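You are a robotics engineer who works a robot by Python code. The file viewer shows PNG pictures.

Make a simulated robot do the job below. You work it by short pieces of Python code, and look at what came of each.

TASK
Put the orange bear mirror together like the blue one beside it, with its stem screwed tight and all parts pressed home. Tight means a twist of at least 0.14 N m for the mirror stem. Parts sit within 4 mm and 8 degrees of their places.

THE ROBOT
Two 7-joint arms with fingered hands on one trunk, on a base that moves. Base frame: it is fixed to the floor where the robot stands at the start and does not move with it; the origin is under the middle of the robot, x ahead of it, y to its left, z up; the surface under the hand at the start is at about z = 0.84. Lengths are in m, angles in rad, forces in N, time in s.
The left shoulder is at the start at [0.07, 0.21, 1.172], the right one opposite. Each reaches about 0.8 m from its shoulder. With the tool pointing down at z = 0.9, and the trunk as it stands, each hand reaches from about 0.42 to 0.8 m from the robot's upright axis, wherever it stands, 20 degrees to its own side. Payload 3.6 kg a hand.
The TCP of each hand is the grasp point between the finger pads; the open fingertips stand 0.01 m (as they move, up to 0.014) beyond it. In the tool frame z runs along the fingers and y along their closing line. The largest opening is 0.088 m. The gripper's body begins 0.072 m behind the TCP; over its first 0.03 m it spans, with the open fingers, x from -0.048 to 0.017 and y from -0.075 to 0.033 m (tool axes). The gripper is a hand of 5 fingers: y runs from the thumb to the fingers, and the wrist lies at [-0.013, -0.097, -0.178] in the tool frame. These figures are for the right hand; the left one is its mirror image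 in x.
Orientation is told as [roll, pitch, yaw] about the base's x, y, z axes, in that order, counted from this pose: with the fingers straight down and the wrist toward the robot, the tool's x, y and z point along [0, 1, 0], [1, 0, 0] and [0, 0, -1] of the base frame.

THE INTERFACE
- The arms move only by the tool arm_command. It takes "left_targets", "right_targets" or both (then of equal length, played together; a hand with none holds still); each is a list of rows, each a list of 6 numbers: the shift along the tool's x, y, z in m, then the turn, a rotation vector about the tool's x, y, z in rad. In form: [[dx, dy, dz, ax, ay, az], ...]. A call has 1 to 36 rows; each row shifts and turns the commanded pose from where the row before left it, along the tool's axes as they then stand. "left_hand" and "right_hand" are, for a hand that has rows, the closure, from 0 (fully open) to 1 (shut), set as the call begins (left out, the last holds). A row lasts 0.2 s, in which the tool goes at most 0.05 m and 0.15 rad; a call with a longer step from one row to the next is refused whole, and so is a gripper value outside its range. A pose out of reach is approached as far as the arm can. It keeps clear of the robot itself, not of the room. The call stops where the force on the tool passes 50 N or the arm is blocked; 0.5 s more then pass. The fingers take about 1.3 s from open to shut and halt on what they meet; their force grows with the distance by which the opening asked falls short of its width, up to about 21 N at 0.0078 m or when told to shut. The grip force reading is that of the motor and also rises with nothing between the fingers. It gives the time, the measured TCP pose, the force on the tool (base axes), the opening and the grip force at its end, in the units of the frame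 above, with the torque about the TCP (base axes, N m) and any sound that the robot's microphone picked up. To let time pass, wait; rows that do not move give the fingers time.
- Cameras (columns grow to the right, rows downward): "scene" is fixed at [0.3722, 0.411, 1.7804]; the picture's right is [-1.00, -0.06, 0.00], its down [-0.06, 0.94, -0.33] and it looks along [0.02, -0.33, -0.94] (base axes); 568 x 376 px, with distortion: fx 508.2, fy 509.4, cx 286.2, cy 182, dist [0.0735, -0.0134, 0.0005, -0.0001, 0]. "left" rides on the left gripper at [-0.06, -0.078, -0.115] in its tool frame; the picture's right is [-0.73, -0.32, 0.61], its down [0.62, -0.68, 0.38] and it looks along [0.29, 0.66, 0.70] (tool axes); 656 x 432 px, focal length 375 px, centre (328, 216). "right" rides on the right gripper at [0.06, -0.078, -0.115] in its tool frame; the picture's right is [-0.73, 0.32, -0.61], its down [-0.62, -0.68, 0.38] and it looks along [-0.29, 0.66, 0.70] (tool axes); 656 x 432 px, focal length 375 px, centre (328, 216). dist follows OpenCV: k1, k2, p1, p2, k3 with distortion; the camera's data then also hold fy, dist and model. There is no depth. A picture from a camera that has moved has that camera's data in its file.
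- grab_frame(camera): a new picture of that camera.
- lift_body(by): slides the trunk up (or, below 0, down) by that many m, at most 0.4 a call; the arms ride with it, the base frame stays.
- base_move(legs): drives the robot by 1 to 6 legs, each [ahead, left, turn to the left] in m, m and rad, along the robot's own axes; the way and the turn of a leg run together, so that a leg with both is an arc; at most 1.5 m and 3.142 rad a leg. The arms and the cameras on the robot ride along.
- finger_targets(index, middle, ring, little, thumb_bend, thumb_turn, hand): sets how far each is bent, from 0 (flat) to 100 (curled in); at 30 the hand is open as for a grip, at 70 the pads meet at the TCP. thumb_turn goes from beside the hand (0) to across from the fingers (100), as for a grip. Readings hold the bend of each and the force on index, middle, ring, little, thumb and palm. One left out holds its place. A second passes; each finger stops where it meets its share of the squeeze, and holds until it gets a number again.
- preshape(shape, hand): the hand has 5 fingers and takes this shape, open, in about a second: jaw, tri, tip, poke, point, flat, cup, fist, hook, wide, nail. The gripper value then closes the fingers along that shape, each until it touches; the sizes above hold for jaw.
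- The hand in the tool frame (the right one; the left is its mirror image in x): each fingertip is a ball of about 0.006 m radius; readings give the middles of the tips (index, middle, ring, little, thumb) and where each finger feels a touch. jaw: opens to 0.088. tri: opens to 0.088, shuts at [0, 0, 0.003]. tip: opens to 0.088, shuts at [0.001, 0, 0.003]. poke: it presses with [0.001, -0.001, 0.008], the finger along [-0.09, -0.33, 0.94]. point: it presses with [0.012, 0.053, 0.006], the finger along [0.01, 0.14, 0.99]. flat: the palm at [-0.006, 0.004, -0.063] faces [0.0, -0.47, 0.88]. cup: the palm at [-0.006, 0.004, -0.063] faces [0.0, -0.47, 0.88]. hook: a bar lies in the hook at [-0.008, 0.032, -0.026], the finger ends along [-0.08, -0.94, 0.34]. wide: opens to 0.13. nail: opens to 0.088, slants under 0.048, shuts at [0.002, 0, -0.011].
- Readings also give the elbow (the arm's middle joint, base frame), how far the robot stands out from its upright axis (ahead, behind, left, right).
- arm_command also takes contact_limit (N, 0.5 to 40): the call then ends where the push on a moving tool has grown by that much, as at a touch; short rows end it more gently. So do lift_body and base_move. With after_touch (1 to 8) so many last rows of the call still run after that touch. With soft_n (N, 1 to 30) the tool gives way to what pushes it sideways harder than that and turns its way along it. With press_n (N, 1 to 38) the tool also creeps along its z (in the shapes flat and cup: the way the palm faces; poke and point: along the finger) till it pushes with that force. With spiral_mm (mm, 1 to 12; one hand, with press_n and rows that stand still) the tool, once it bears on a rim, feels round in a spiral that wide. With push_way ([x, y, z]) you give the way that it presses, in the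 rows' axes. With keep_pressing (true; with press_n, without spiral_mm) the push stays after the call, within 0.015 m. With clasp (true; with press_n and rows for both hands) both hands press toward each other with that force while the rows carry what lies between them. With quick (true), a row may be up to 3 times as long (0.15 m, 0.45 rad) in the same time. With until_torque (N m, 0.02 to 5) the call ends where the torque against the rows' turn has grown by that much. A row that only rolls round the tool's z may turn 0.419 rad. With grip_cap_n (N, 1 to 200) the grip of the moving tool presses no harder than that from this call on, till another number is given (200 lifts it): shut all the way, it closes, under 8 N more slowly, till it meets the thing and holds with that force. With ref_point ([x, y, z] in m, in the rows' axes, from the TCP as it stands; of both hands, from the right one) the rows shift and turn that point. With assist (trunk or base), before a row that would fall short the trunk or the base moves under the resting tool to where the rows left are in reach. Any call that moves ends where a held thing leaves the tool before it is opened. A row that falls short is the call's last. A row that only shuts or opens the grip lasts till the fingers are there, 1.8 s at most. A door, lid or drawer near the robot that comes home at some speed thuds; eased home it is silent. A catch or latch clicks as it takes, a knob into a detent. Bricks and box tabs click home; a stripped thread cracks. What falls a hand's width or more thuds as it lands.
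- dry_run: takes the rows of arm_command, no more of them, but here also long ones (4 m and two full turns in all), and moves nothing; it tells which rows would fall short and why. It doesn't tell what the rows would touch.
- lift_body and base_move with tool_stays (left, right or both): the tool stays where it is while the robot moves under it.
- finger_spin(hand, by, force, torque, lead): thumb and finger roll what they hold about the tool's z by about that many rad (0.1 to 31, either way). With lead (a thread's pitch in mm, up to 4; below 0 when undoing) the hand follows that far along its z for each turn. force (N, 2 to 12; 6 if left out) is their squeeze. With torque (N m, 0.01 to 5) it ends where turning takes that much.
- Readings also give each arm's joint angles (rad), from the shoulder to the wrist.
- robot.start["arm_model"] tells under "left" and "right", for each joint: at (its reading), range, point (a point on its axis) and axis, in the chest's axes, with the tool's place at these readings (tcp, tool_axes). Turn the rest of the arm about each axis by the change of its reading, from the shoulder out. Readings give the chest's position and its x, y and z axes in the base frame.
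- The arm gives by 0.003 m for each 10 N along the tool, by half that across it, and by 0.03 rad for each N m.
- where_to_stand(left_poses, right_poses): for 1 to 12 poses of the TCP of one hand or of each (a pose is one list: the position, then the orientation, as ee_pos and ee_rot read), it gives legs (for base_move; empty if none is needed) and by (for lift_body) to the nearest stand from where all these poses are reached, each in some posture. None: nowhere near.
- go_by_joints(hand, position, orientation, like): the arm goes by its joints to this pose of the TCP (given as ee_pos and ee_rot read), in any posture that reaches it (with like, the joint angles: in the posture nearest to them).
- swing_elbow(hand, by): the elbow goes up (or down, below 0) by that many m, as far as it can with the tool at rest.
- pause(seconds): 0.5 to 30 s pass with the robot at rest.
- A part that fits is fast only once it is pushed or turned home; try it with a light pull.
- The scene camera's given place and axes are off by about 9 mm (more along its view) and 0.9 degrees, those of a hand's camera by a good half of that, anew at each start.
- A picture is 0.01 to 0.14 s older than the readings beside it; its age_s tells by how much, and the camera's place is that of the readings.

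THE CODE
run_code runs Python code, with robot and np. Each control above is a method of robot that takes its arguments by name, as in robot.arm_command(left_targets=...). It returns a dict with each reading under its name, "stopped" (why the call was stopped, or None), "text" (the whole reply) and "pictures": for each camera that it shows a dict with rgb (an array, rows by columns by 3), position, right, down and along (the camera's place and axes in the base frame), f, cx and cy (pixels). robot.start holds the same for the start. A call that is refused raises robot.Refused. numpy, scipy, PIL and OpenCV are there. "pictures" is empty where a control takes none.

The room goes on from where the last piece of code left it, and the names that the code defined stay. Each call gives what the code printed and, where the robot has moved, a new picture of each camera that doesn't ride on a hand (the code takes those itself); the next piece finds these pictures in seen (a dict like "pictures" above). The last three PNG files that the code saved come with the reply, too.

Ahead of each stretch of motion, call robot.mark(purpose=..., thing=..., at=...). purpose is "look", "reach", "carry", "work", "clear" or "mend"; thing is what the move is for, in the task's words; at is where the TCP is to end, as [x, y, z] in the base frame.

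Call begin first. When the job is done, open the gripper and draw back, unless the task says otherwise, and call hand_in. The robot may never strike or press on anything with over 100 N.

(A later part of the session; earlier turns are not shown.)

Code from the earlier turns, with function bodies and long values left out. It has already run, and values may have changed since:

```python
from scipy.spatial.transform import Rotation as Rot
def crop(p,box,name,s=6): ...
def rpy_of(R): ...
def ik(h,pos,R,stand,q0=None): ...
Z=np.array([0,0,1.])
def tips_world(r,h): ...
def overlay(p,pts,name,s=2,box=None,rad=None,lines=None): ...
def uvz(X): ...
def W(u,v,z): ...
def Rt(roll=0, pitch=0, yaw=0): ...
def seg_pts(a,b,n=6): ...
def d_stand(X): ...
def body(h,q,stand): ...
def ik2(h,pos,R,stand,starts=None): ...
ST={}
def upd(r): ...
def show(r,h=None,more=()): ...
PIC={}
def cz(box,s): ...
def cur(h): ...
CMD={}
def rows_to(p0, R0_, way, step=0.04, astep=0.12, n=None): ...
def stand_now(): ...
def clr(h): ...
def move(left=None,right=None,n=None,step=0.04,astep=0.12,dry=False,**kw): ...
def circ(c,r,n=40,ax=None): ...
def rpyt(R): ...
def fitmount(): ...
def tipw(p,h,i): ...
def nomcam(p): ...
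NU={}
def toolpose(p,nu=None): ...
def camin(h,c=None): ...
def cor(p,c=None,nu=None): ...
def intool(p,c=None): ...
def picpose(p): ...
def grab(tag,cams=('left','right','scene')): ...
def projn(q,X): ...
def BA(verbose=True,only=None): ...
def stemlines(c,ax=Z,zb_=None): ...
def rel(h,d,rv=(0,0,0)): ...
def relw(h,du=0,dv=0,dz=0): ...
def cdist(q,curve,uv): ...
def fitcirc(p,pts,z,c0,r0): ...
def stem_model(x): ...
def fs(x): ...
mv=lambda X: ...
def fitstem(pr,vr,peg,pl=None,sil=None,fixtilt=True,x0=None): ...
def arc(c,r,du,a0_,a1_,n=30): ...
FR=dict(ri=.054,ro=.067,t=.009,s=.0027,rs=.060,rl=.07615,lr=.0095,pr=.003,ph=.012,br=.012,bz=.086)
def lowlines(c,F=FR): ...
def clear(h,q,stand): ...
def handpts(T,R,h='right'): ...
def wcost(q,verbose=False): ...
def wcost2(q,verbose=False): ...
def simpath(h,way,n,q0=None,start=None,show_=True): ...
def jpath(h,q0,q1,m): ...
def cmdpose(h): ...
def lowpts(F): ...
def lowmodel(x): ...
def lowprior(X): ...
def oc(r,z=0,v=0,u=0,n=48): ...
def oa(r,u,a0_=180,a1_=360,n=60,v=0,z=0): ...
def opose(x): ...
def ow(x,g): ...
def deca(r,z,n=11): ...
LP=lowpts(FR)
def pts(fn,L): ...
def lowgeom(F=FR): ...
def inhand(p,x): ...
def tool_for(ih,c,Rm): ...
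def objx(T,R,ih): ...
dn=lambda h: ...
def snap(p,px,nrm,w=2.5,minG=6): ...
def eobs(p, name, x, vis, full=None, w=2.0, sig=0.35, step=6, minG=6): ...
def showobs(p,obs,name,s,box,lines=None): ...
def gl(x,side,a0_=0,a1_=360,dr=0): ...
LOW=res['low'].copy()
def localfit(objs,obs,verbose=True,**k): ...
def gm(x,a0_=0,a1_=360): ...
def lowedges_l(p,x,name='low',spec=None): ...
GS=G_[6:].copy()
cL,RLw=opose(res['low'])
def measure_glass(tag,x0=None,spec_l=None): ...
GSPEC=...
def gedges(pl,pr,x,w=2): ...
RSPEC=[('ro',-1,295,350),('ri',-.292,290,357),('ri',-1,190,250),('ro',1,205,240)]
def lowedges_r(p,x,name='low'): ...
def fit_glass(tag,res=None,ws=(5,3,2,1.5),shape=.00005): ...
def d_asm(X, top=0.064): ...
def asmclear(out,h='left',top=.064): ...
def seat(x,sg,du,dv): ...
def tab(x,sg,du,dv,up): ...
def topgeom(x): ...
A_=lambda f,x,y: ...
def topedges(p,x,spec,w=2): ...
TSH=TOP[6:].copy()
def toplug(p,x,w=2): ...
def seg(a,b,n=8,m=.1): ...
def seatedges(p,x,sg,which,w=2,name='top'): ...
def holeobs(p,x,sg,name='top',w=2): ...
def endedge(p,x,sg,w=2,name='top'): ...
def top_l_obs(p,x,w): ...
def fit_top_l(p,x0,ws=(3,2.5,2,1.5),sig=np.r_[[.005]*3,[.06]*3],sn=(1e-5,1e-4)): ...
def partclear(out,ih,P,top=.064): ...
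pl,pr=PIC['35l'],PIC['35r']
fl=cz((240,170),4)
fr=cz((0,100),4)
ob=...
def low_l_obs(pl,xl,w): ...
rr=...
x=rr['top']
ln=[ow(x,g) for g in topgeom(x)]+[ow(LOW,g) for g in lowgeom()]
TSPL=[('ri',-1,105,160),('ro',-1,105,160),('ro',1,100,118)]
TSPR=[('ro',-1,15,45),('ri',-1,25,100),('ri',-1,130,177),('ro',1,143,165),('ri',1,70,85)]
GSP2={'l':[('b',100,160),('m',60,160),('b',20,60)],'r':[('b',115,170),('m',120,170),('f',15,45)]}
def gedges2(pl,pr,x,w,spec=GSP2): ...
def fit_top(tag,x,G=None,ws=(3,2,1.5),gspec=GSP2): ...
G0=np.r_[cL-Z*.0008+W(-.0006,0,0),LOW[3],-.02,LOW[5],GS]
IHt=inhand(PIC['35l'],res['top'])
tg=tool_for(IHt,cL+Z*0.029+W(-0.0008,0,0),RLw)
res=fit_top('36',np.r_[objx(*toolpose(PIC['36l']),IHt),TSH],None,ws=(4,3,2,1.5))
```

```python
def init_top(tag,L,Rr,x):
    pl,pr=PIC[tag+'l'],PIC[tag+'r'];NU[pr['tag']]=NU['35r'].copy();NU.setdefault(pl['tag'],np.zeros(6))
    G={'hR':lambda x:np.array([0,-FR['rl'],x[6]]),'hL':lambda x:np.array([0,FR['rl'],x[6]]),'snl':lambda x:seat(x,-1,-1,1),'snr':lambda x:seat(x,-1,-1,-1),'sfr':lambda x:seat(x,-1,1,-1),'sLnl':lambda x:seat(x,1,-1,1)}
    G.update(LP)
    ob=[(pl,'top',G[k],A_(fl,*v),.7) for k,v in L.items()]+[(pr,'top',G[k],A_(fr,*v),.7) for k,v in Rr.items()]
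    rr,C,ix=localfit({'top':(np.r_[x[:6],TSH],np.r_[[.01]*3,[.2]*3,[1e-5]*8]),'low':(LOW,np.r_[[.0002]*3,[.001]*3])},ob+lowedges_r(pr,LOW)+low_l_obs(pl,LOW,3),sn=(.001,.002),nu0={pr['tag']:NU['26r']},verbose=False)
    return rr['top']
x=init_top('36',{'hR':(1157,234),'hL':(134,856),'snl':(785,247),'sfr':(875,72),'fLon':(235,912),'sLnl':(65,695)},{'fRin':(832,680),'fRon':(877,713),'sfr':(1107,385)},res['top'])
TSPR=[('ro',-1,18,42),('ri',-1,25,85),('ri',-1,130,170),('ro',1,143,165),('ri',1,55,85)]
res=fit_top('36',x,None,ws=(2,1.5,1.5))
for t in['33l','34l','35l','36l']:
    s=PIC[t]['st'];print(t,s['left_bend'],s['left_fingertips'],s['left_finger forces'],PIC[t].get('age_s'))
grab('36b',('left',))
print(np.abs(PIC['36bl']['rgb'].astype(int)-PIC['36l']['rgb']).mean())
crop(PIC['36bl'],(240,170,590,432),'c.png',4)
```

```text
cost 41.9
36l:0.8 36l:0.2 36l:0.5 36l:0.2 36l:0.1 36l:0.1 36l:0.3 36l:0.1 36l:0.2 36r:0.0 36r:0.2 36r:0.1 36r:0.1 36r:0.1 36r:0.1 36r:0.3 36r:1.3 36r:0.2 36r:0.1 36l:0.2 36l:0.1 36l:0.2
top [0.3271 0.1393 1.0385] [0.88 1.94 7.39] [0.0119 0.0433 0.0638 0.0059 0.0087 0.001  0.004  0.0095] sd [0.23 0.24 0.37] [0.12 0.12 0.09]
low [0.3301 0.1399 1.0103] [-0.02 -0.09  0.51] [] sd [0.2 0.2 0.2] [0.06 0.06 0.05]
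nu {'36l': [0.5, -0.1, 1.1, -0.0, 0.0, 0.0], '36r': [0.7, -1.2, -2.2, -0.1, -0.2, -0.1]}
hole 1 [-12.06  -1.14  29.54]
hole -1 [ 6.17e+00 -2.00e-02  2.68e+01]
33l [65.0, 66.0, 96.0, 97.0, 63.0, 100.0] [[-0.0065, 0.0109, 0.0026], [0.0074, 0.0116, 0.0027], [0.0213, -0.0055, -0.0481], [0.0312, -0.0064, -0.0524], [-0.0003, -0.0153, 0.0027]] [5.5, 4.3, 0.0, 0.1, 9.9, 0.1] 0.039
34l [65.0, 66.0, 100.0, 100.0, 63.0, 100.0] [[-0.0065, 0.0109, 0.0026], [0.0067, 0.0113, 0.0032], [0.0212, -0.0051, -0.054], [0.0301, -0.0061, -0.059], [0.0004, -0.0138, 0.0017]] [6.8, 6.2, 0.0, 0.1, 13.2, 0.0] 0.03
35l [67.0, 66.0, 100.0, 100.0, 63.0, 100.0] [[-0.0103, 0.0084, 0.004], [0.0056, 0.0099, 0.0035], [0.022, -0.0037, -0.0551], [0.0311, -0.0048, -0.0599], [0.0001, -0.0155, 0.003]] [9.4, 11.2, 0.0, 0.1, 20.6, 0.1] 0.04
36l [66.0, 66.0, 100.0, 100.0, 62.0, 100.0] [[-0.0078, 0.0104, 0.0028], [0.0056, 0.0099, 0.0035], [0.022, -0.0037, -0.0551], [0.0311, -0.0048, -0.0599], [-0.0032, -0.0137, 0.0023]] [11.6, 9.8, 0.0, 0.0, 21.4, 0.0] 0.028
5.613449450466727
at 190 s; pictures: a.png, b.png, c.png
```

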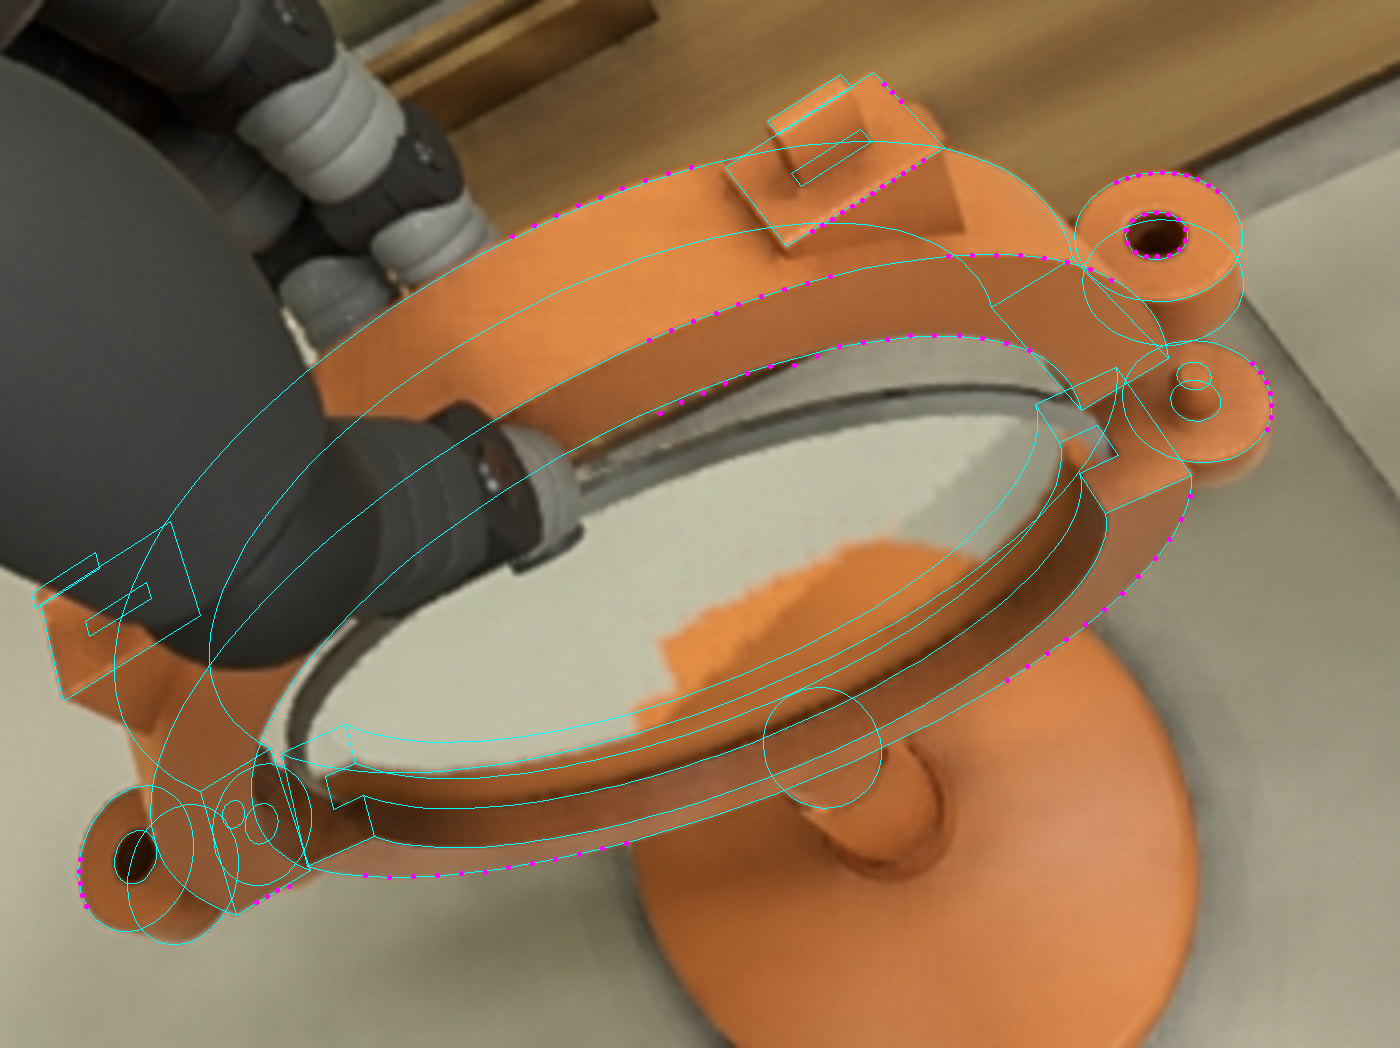

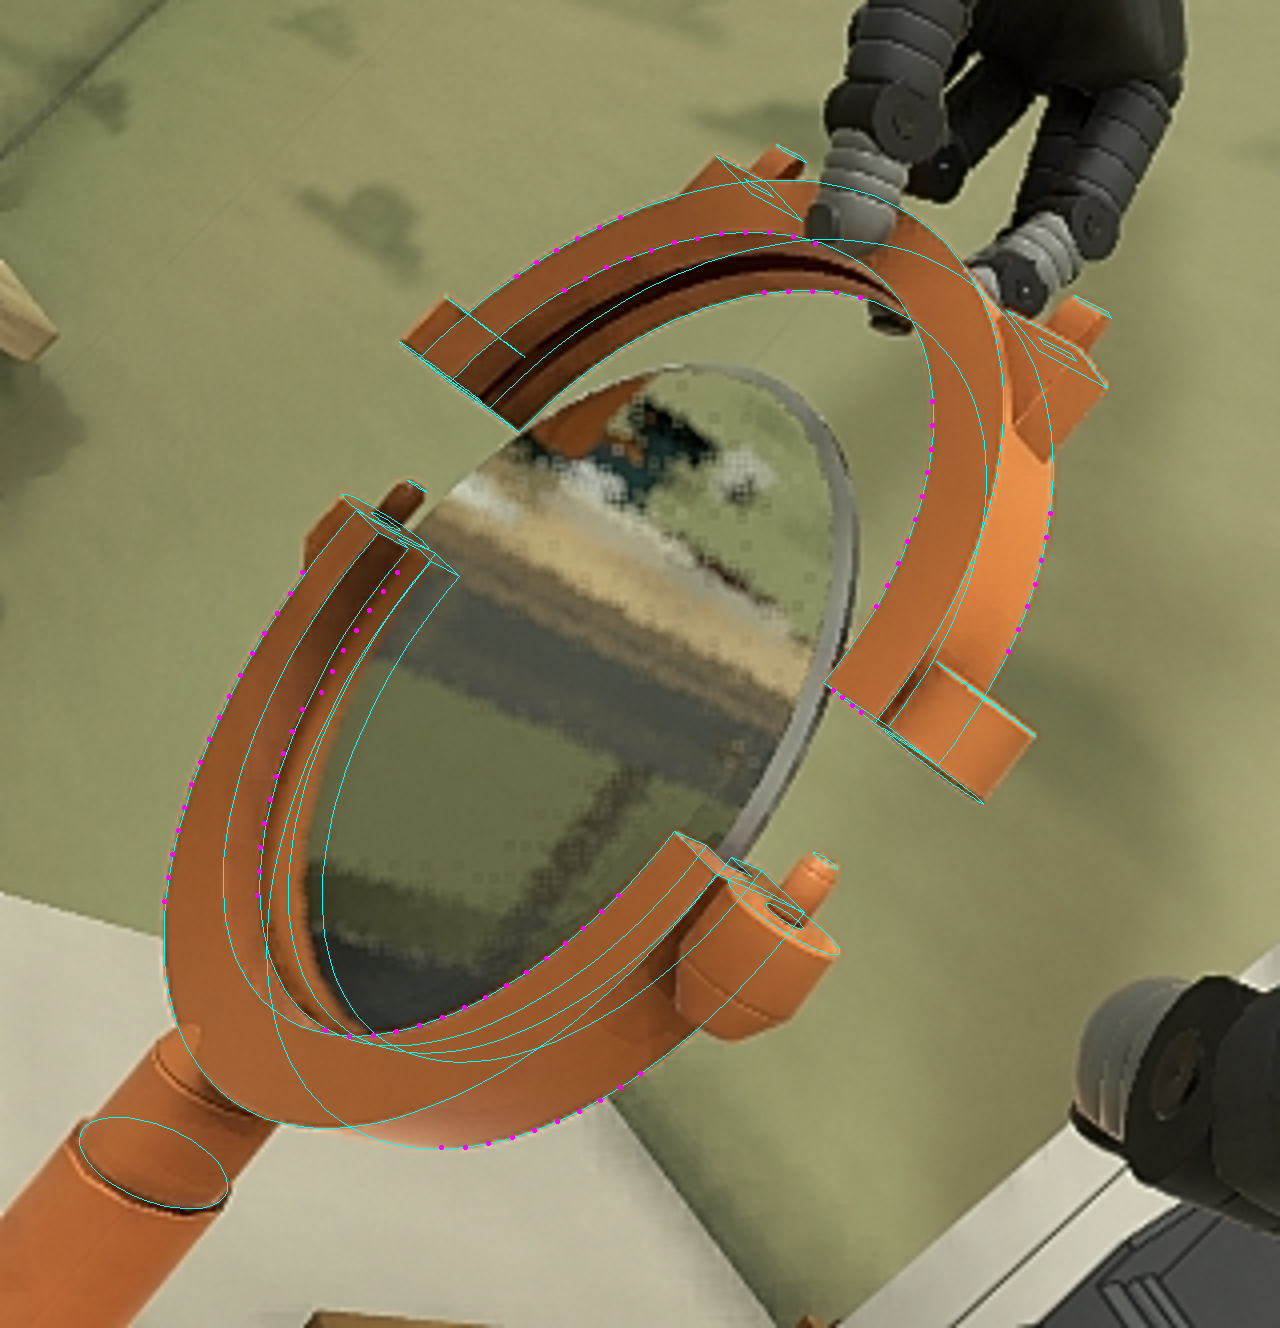

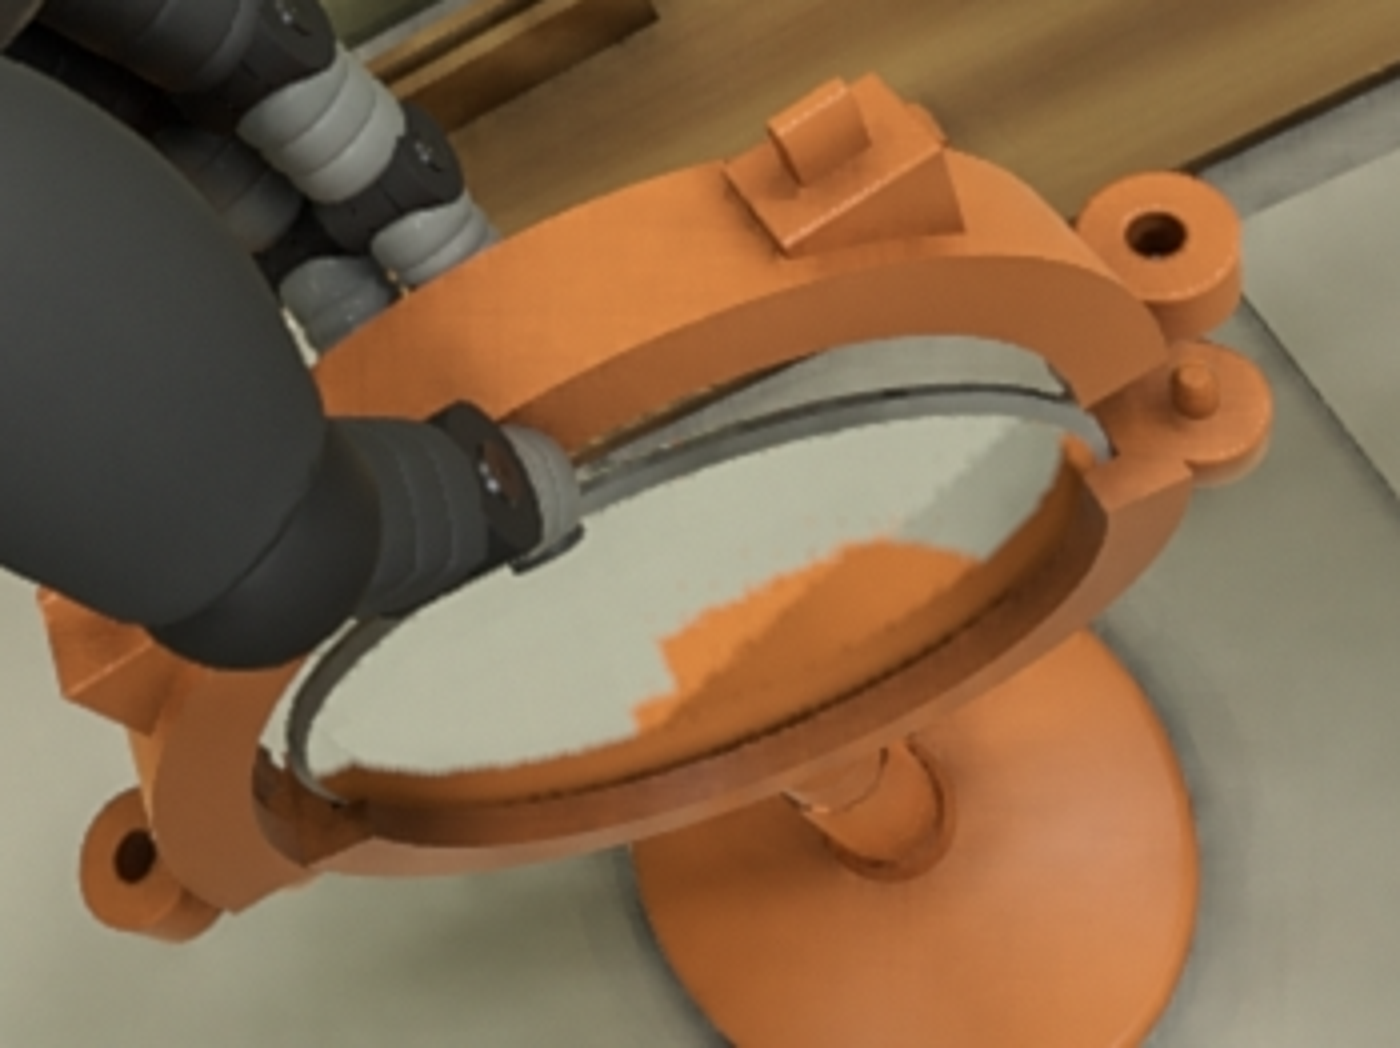

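```python
IHt=inhand(PIC['36l'],res['top']);CMD['left']=toolpose(PIC['36l'])
tg=tool_for(IHt,cL+Z*0.028+W(-0.0008,0,0),RLw);print(uvz(tg[0]),rpyt(tg[1]))
r=move(left=[tg],n=[3])
grab('37',('left','right'));NU['37r']=NU['36r'].copy()
res=fit_top('37',np.r_[objx(*toolpose(PIC['37l']),IHt),TSH],None,ws=(3,3,2,1.5))
```

```text
[0.3313 0.1437 1.1036] [-12.61  -0.86  -1.22]
t 191.6 stopped: None
left uvz [0.3316 0.1442 1.1039] rpy [-12.5  -0.7  -1.1] F [0.9, -0.6, 0.0] M [-0.03, -0.01, 0.03] gap 0.0095 grip 21.3 ff [11.1, 9.9, 0.0, 0.0, 21.1, 0.0] q [2.402, 0.401, -2.11, 2.478, 1.262, -1.178, 2.457]
  > left_touch: [[-0.0081, 0.0062, 0.0033], [0.0038, 0.0061, 0.0033], -, -, [-0.003, -0.0111, 0.0029]]
  > left joints allow a turn about the tool's z of: [0.175, -1.92]
cost 144.4
37l:0.5 37l:0.3 37l:0.2 37l:0.5 37l:0.3 37l:0.3 37l:1.5 37l:0.9 37l:0.3 37r:1.3 37r:0.5 37r:0.7 37r:0.2 37r:0.9 37r:0.3 37r:1.1 37r:0.7 37r:0.5 37r:0.5 37l:0.3 37l:0.3 37l:0.2 37l:0.5
top [0.3301 0.142  1.0392] [0.08 0.48 1.54] [0.0119 0.0433 0.0638 0.0059 0.0087 0.001  0.004  0.0095] sd [0.32 0.29 0.37] [0.21 0.18 0.15]
low [0.3301 0.1399 1.0103] [-0.01 -0.09  0.54] [] sd [0.2 0.2 0.2] [0.06 0.06 0.06]
nu {'37l': [-0.9, 0.8, 2.0, -0.5, 0.2, -0.3], '37r': [-2.0, -5.3, -1.4, 0.3, -1.6, 0.1]}
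hole 1 [-1.35  2.1  29.08]
hole -1 [ 1.34  2.12 28.84]
at 192 s; pictures: scene, a.png, b.png
```

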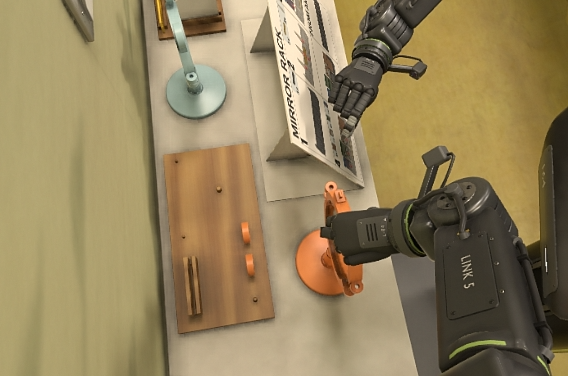

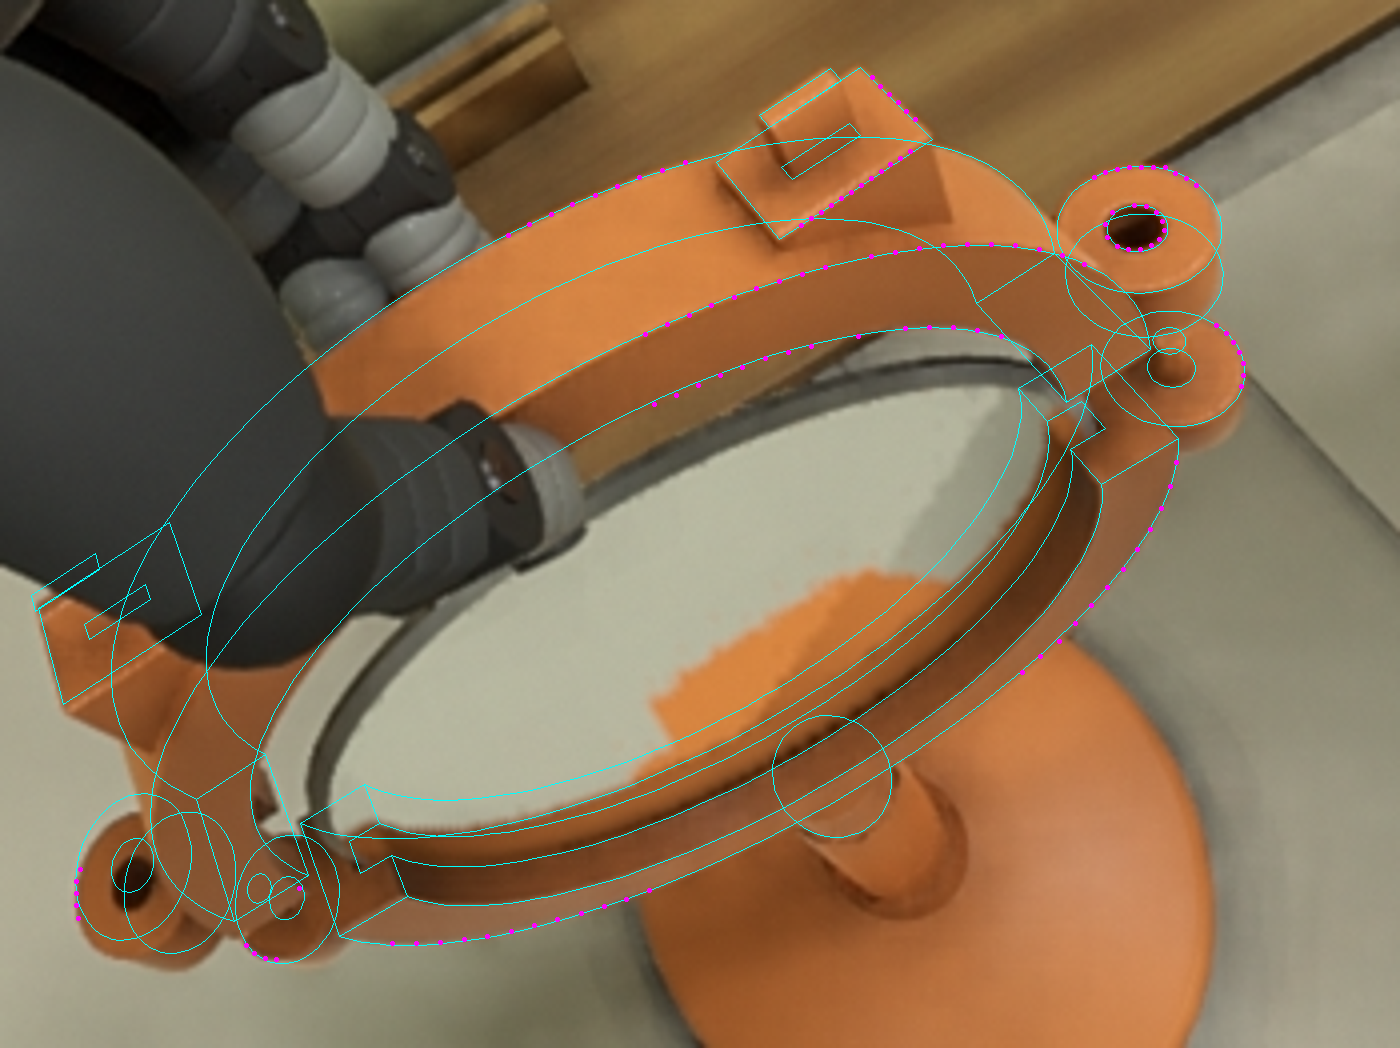

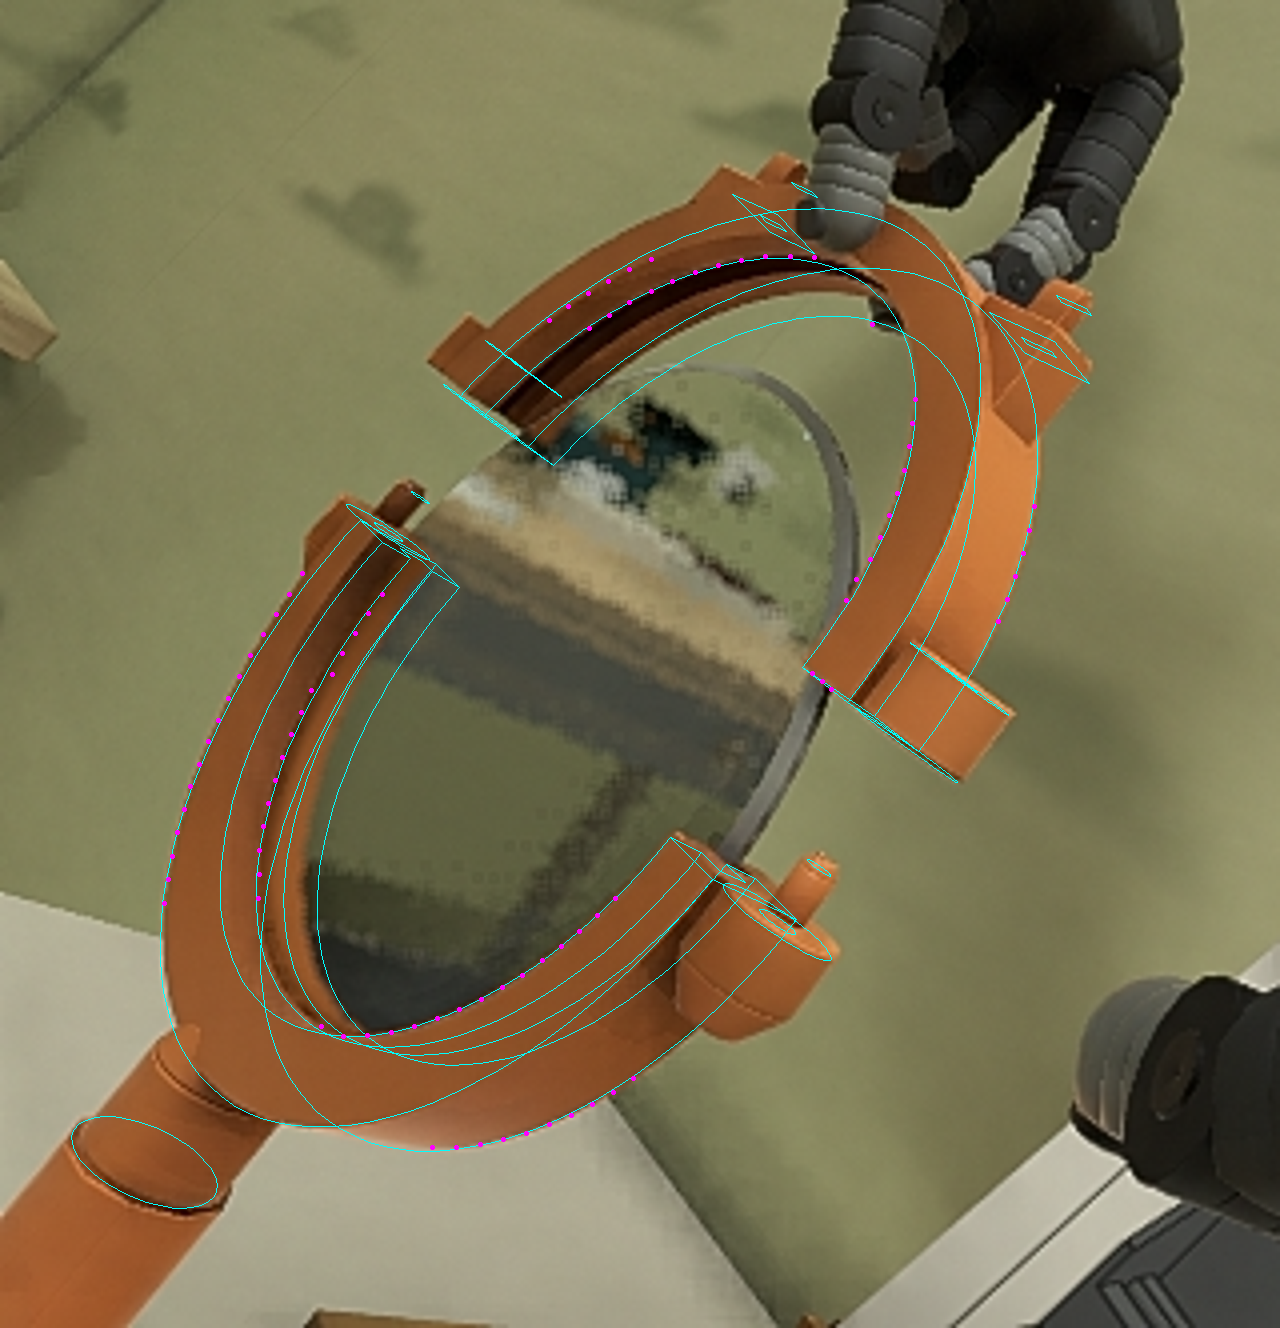

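```python
print(RSPEC)
RSPEC=[s for i,s in enumerate(RSPEC) if i!=1]
NU['37l']=np.zeros(6)
x=init_top('37',{'hR':(1136,229),'hL':(132,884),'snl':(780,238),'sfr':(862,67),'fLon':(233,937),'sLnl':(65,712)},{'fRin':(803,664),'fRon':(850,696),'sfr':(1092,366)},res['top'])
res=fit_top('37',x,None,ws=(2,1.5,1.5))
```

```text
[('ro', -1, 295, 350), ('ri', -0.292, 290, 357), ('ri', -1, 190, 250), ('ro', 1, 205, 240)]
cost 26.4
37l:0.5 37l:0.2 37l:0.5 37l:0.3 37l:0.1 37l:0.2 37l:0.1 37l:0.1 37l:0.2 37r:0.1 37r:0.1 37r:0.6 37r:0.1 37r:0.1 37r:0.1 37r:0.2 37r:0.1 37r:0.1 37l:0.1 37l:0.1 37l:0.1 37l:0.8
top [0.3285 0.1414 1.0387] [0.73 0.73 2.96] [0.0119 0.0433 0.0638 0.0059 0.0087 0.001  0.004  0.0095] sd [0.23 0.24 0.32] [0.11 0.12 0.09]
low [0.3301 0.1399 1.0103] [-0.01 -0.09  0.51] [] sd [0.2 0.2 0.2] [0.06 0.06 0.05]
nu {'37l': [-1.1, -0.4, 1.1, -0.0, -0.0, 0.0], '37r': [0.7, -1.1, -2.1, -0.2, -0.2, -0.2]}
hole 1 [-4.79  1.49 29.46]
hole -1 [ 1.72  1.65 27.41]
at 192 s; pictures: a.png, b.png
```

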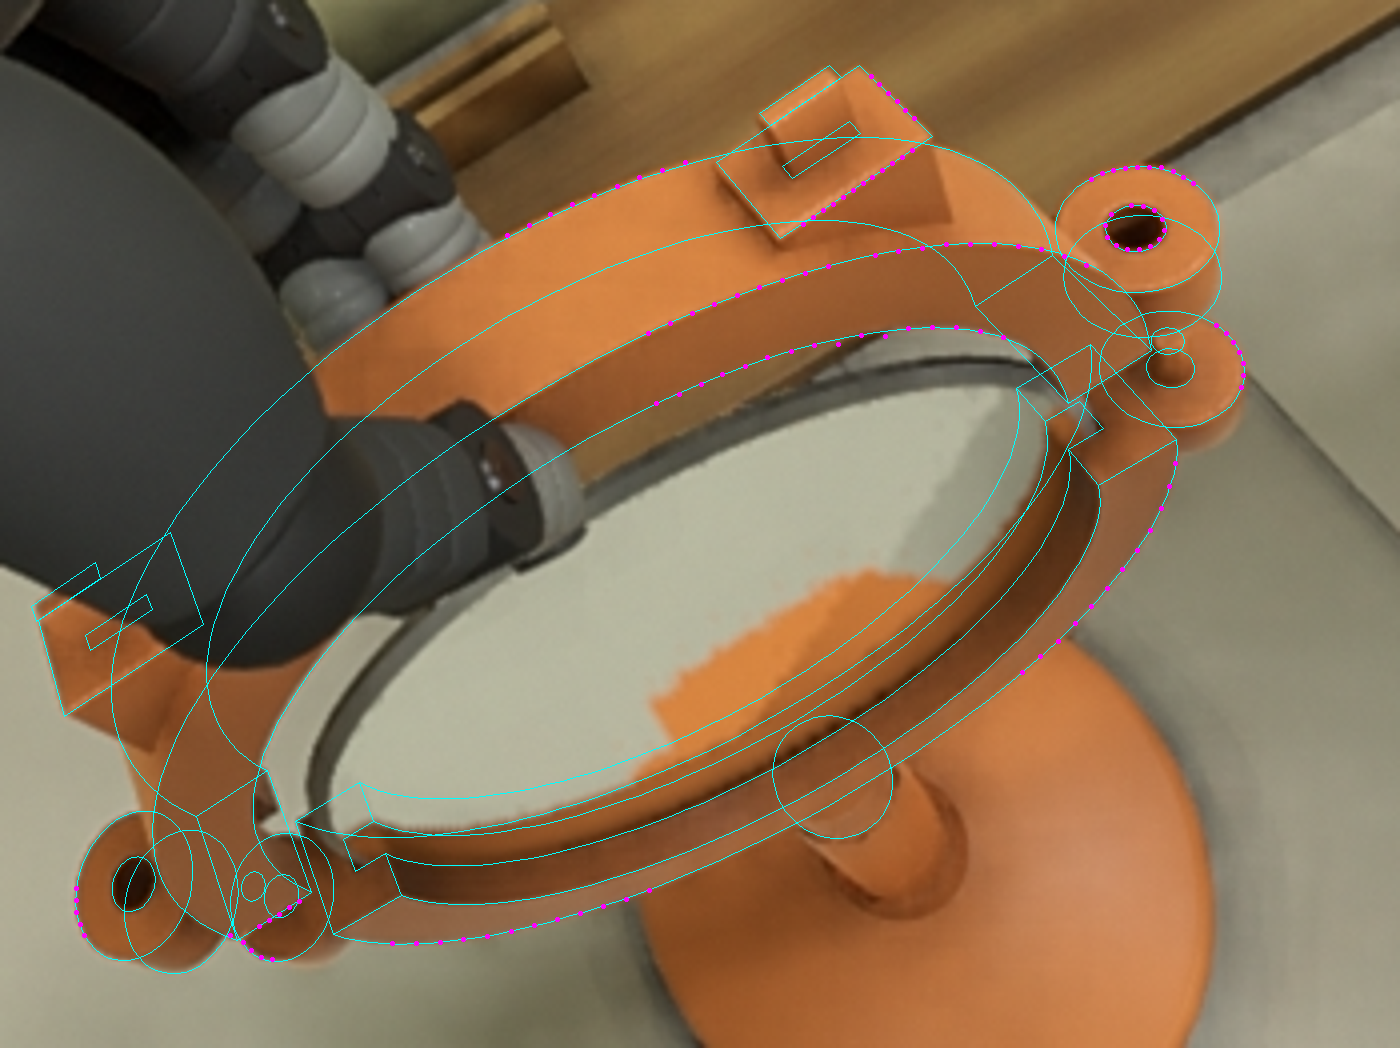

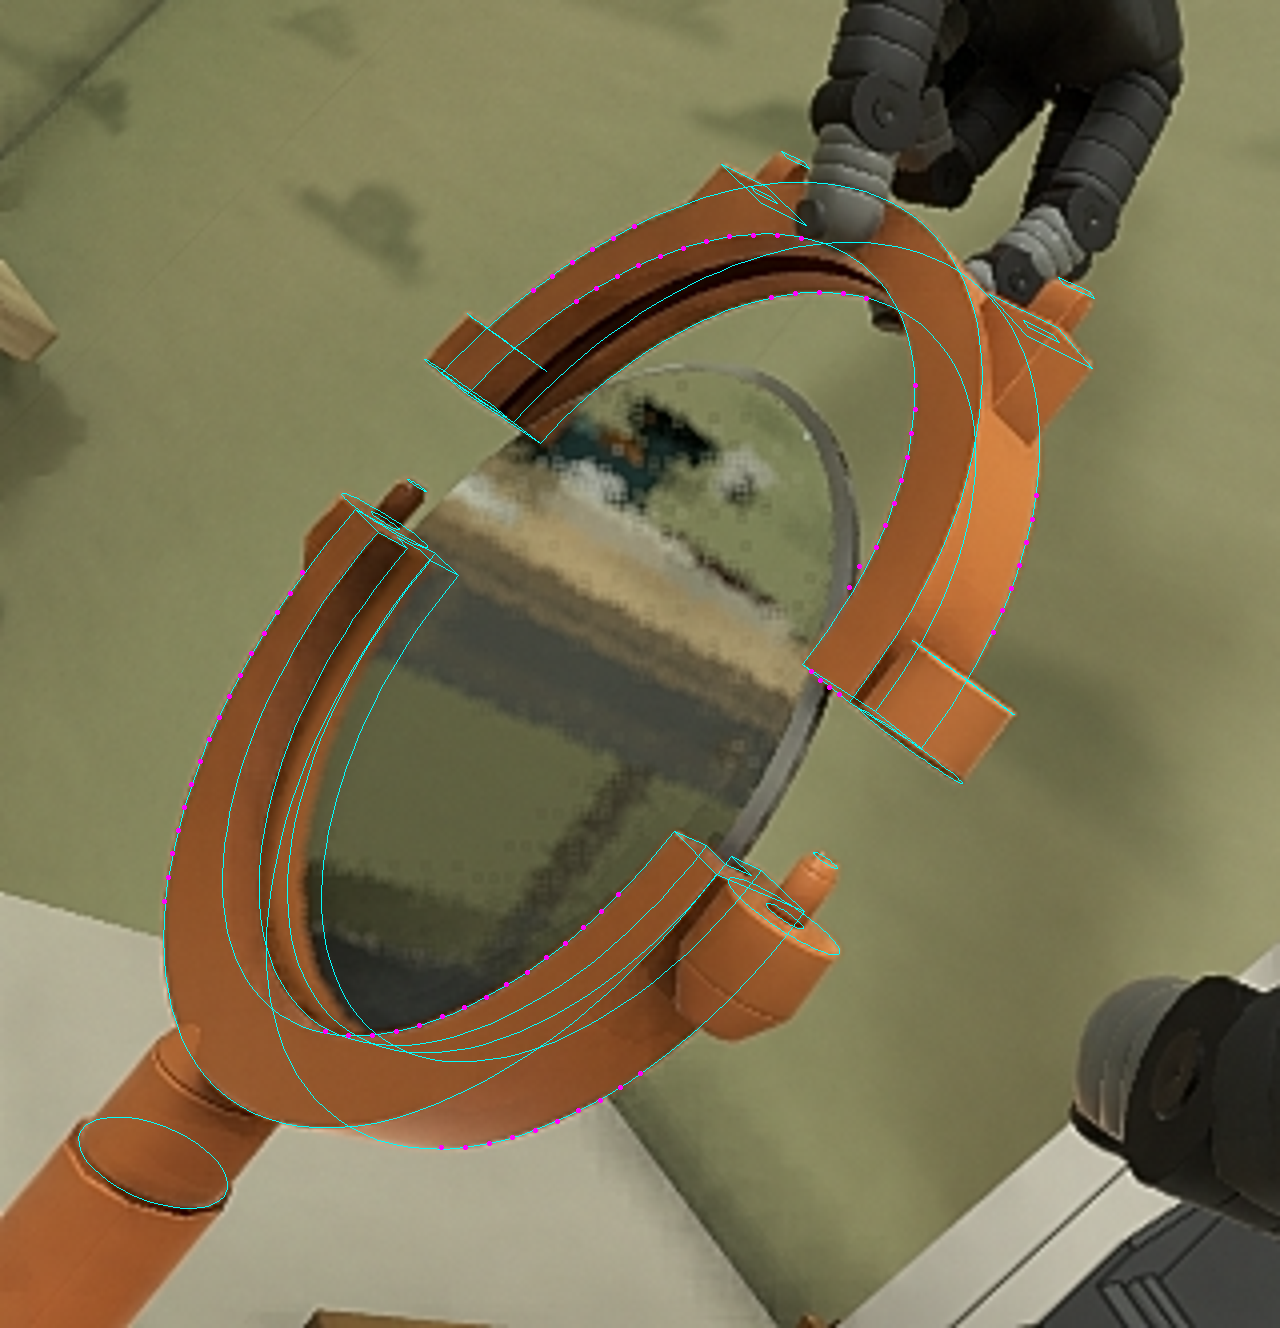

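```python
IHt=inhand(PIC['37l'],res['top']);CMD['left']=toolpose(PIC['37l'])
Rz=lambda a:Rot.from_euler('z',np.radians(a)).as_matrix()
Rtg=Rz(-0.6)@RLw
t1=tool_for(IHt,cL+Z*0.0275+W(-0.0009,0,0),Rtg);t2=tool_for(IHt,cL+Z*0.019+W(-0.0008,0,0),Rtg)
print(uvz(t1[0]),rpyt(t1[1]))
r=move(left=[t1,t2],n=[2,3],contact_limit=2)
grab('38',('left','right'));NU['38r']=NU['37r'].copy()
crop(PIC['38l'],(240,170,590,432),'a.png',4);crop(PIC['38r'],(0,100,320,432),'b.png',4)
```

```text
[0.3314 0.1436 1.1031] [-13.32  -1.4   -4.14]
t 193.2 stopped: None
left uvz [0.3313 0.1446 1.0954] rpy [-13.1  -1.8  -4.1] F [0.4, -0.4, -0.7] M [-0.02, 0.04, 0.02] gap 0.0106 grip 21.1 ff [11.5, 8.7, 0.0, 0.0, 20.1, 0.0] q [2.384, 0.408, -2.142, 2.506, 1.164, -1.157, 2.473]
  > left_touch: [[-0.0068, 0.0082, 0.0033], [0.0099, 0.006, 0.0026], -, -, [-0.0011, -0.0106, 0.0022]]
  > left joints allow a turn about the tool's z of: [0.0, -1.92]
at 193 s; pictures: scene, a.png, b.png
```

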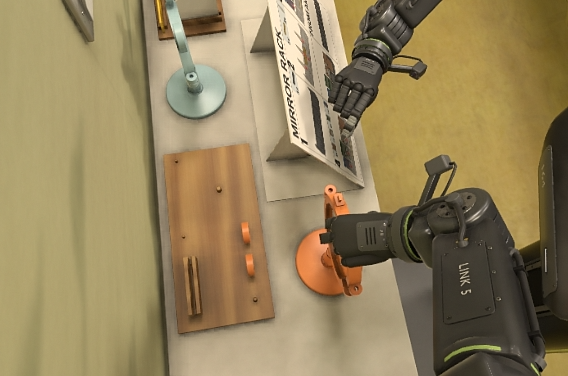

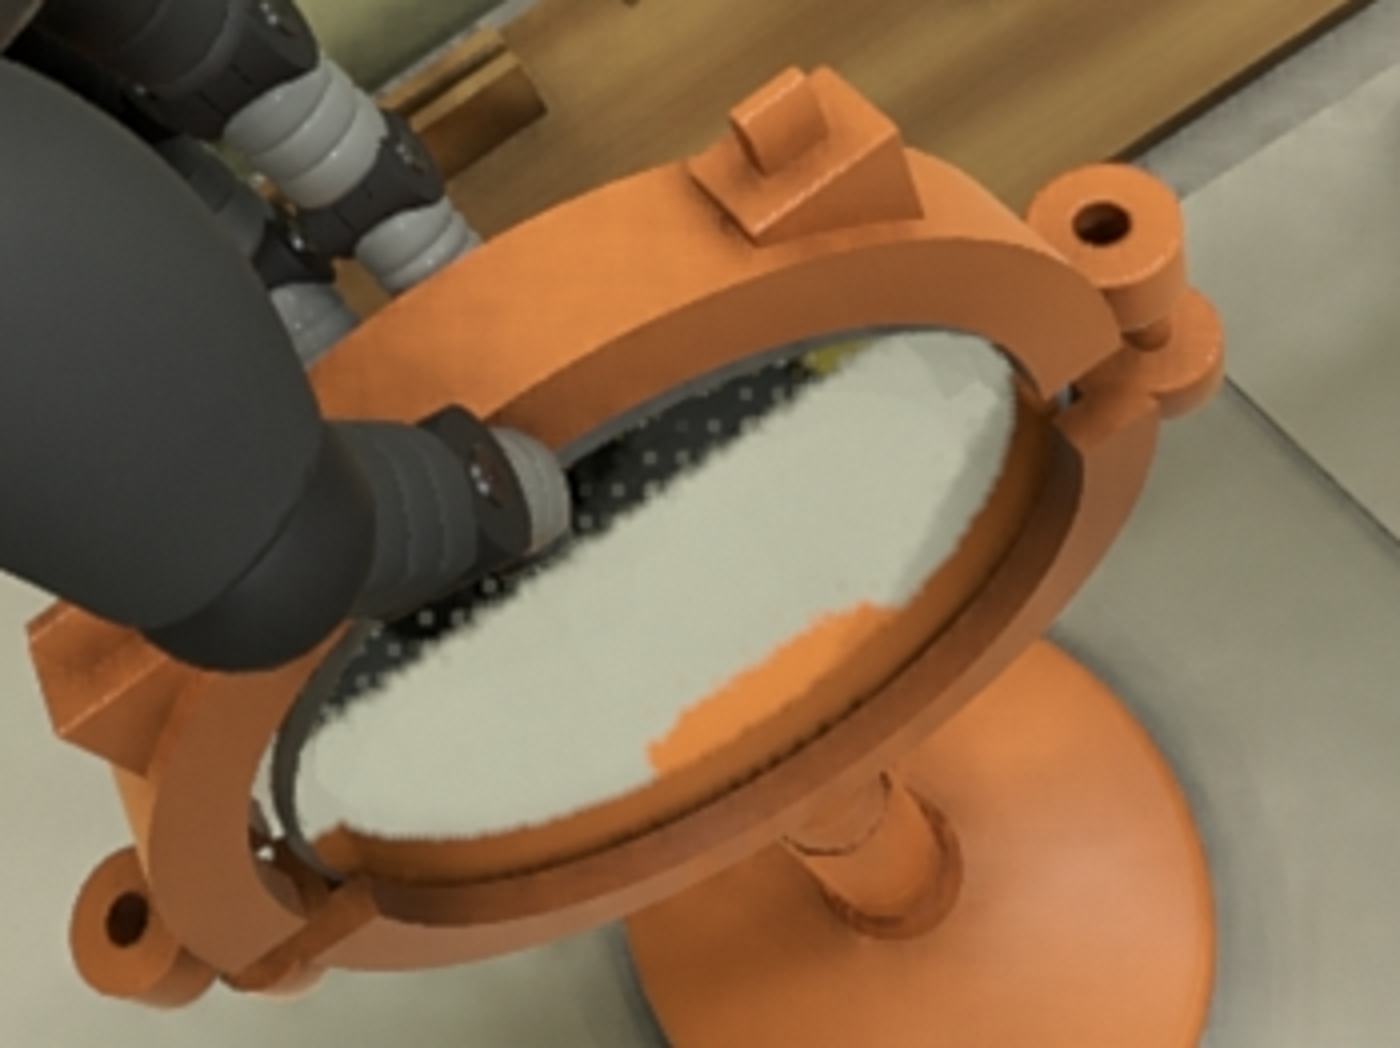

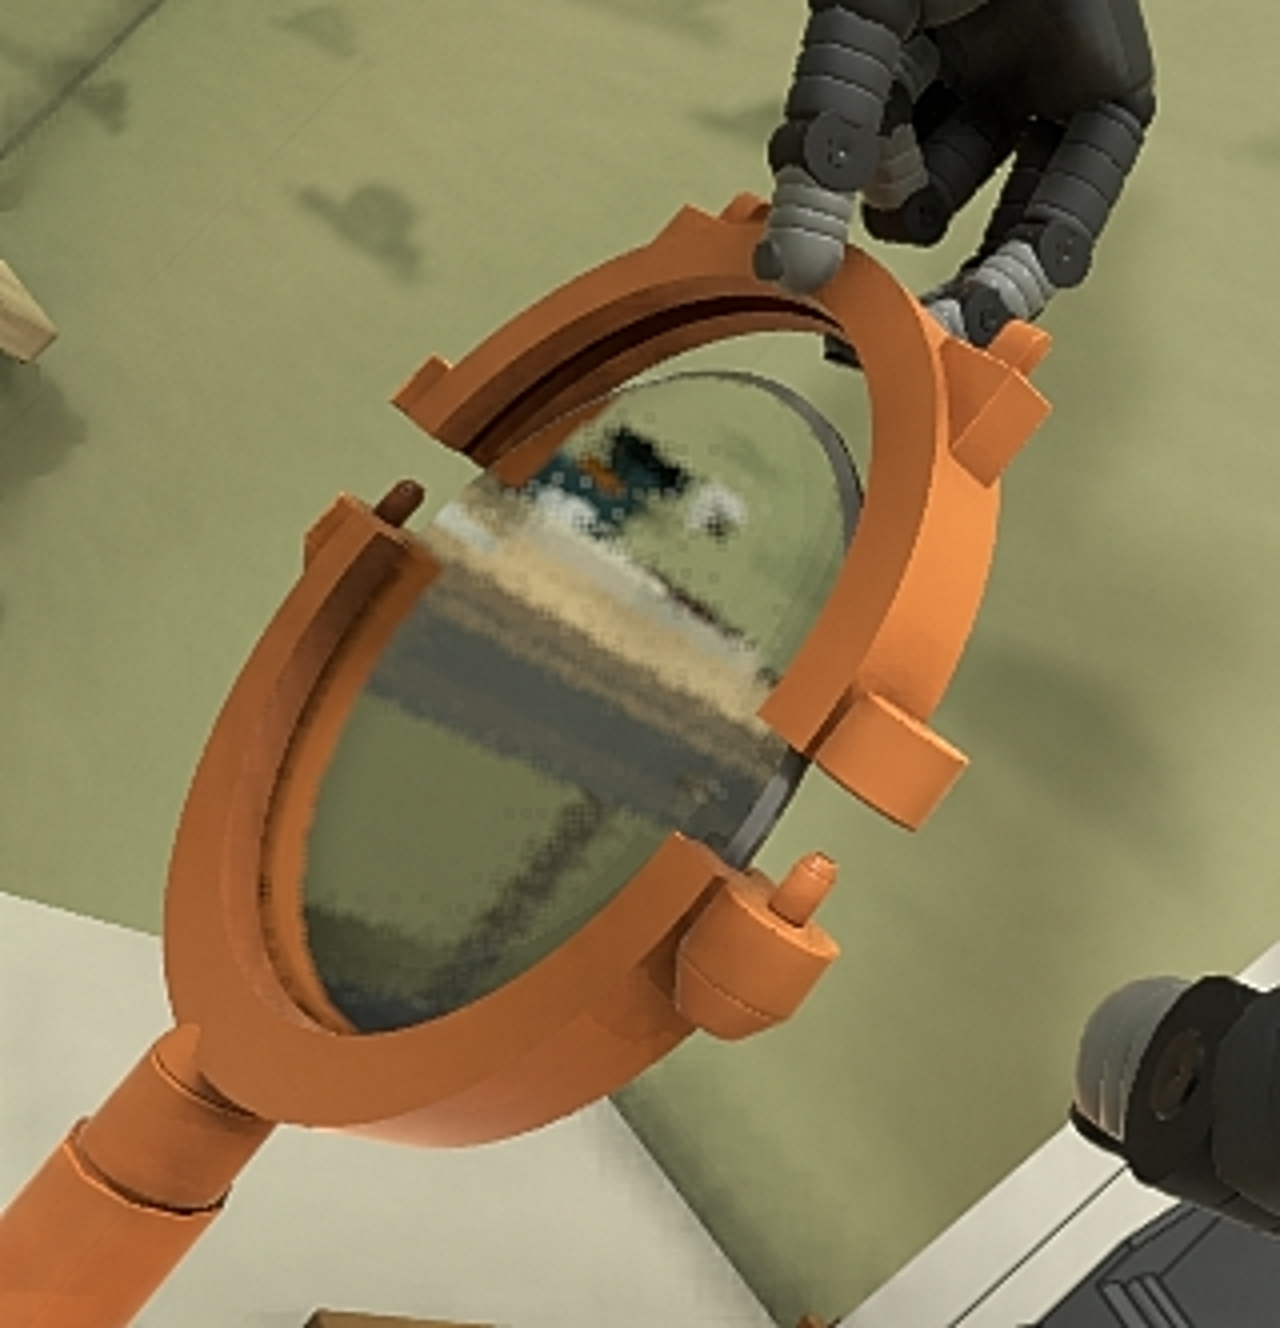

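```python
NU['38l']=np.zeros(6)
x=init_top('38',{'hR':(1102,222),'hL':(126,917),'snl':(755,237),'sfr':(828,66),'snr':(897,130),'sLnl':(58,737)},{'fRin':(757,714),'fRon':(803,755),'sfr':(1051,408)},res['top'])
G0=np.r_[cL-Z*.0008+W(.0003,0,0),LOW[3],.015,LOW[5],GS]
res=fit_top('38',x,G0,ws=(2,1.5,1.5),gspec={'l':[('b',15,45),('m',15,50)],'r':[('b',85,120),('m',100,120),('f',25,60),('b',165,175)]})
print(ST['left_fingertips'],ST['left_bend'])
```

```text
cost 27.1
38l:0.7 38l:0.2 38l:0.4 38l:0.2 38l:0.1 38l:0.2 38l:0.1 38l:0.1 38l:0.3 38r:0.1 38r:0.2 38r:0.1 38r:0.1 38r:0.3 38r:0.1 38r:0.2 38r:0.3 38r:0.1 38l:0.1 38l:0.1 38l:0.2 38l:0.2 38l:0.3 38l:0.3 38r:0.2 38r:0.2 38r:0.6 38r:0.1
top [0.3291 0.143  1.029 ] [0.34 0.61 2.56] [0.0119 0.0433 0.0638 0.0059 0.0087 0.001  0.004  0.0095] sd [0.22 0.22 0.27] [0.11 0.13 0.09]
low [0.33   0.1398 1.0102] [-0.02 -0.1   0.51] [] sd [0.19 0.19 0.19] [0.06 0.06 0.05]
g [0.3308 0.1399 1.0098] [-0.02 -0.4   0.31] [0.0629 0.0025 0.0024 0.0007] sd [0.36 0.26 0.29] [0.01 0.62 0.25]
nu {'38l': [-0.4, 0.4, 0.9, 0.0, 0.1, 0.1], '38r': [0.6, -1.1, -2.2, -0.2, -0.2, -0.2]}
hole 1 [-3.61  3.08 19.23]
hole -1 [ 1.86  3.18 18.21]
glass top u [4.200e-01 5.000e-02 6.251e+01] at 24 [array([ 0.82, 58.05, 23.61]), array([  0.43, -57.95,  23.61])]
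[[-0.0071, 0.011, 0.0023], [0.0092, 0.0098, 0.0023], [0.022, -0.0037, -0.0551], [0.0311, -0.0048, -0.0599], [-0.0018, -0.0144, 0.0019]] [65.0, 67.0, 100.0, 100.0, 62.0, 100.0]
at 193 s; pictures: a.png, b.png
```

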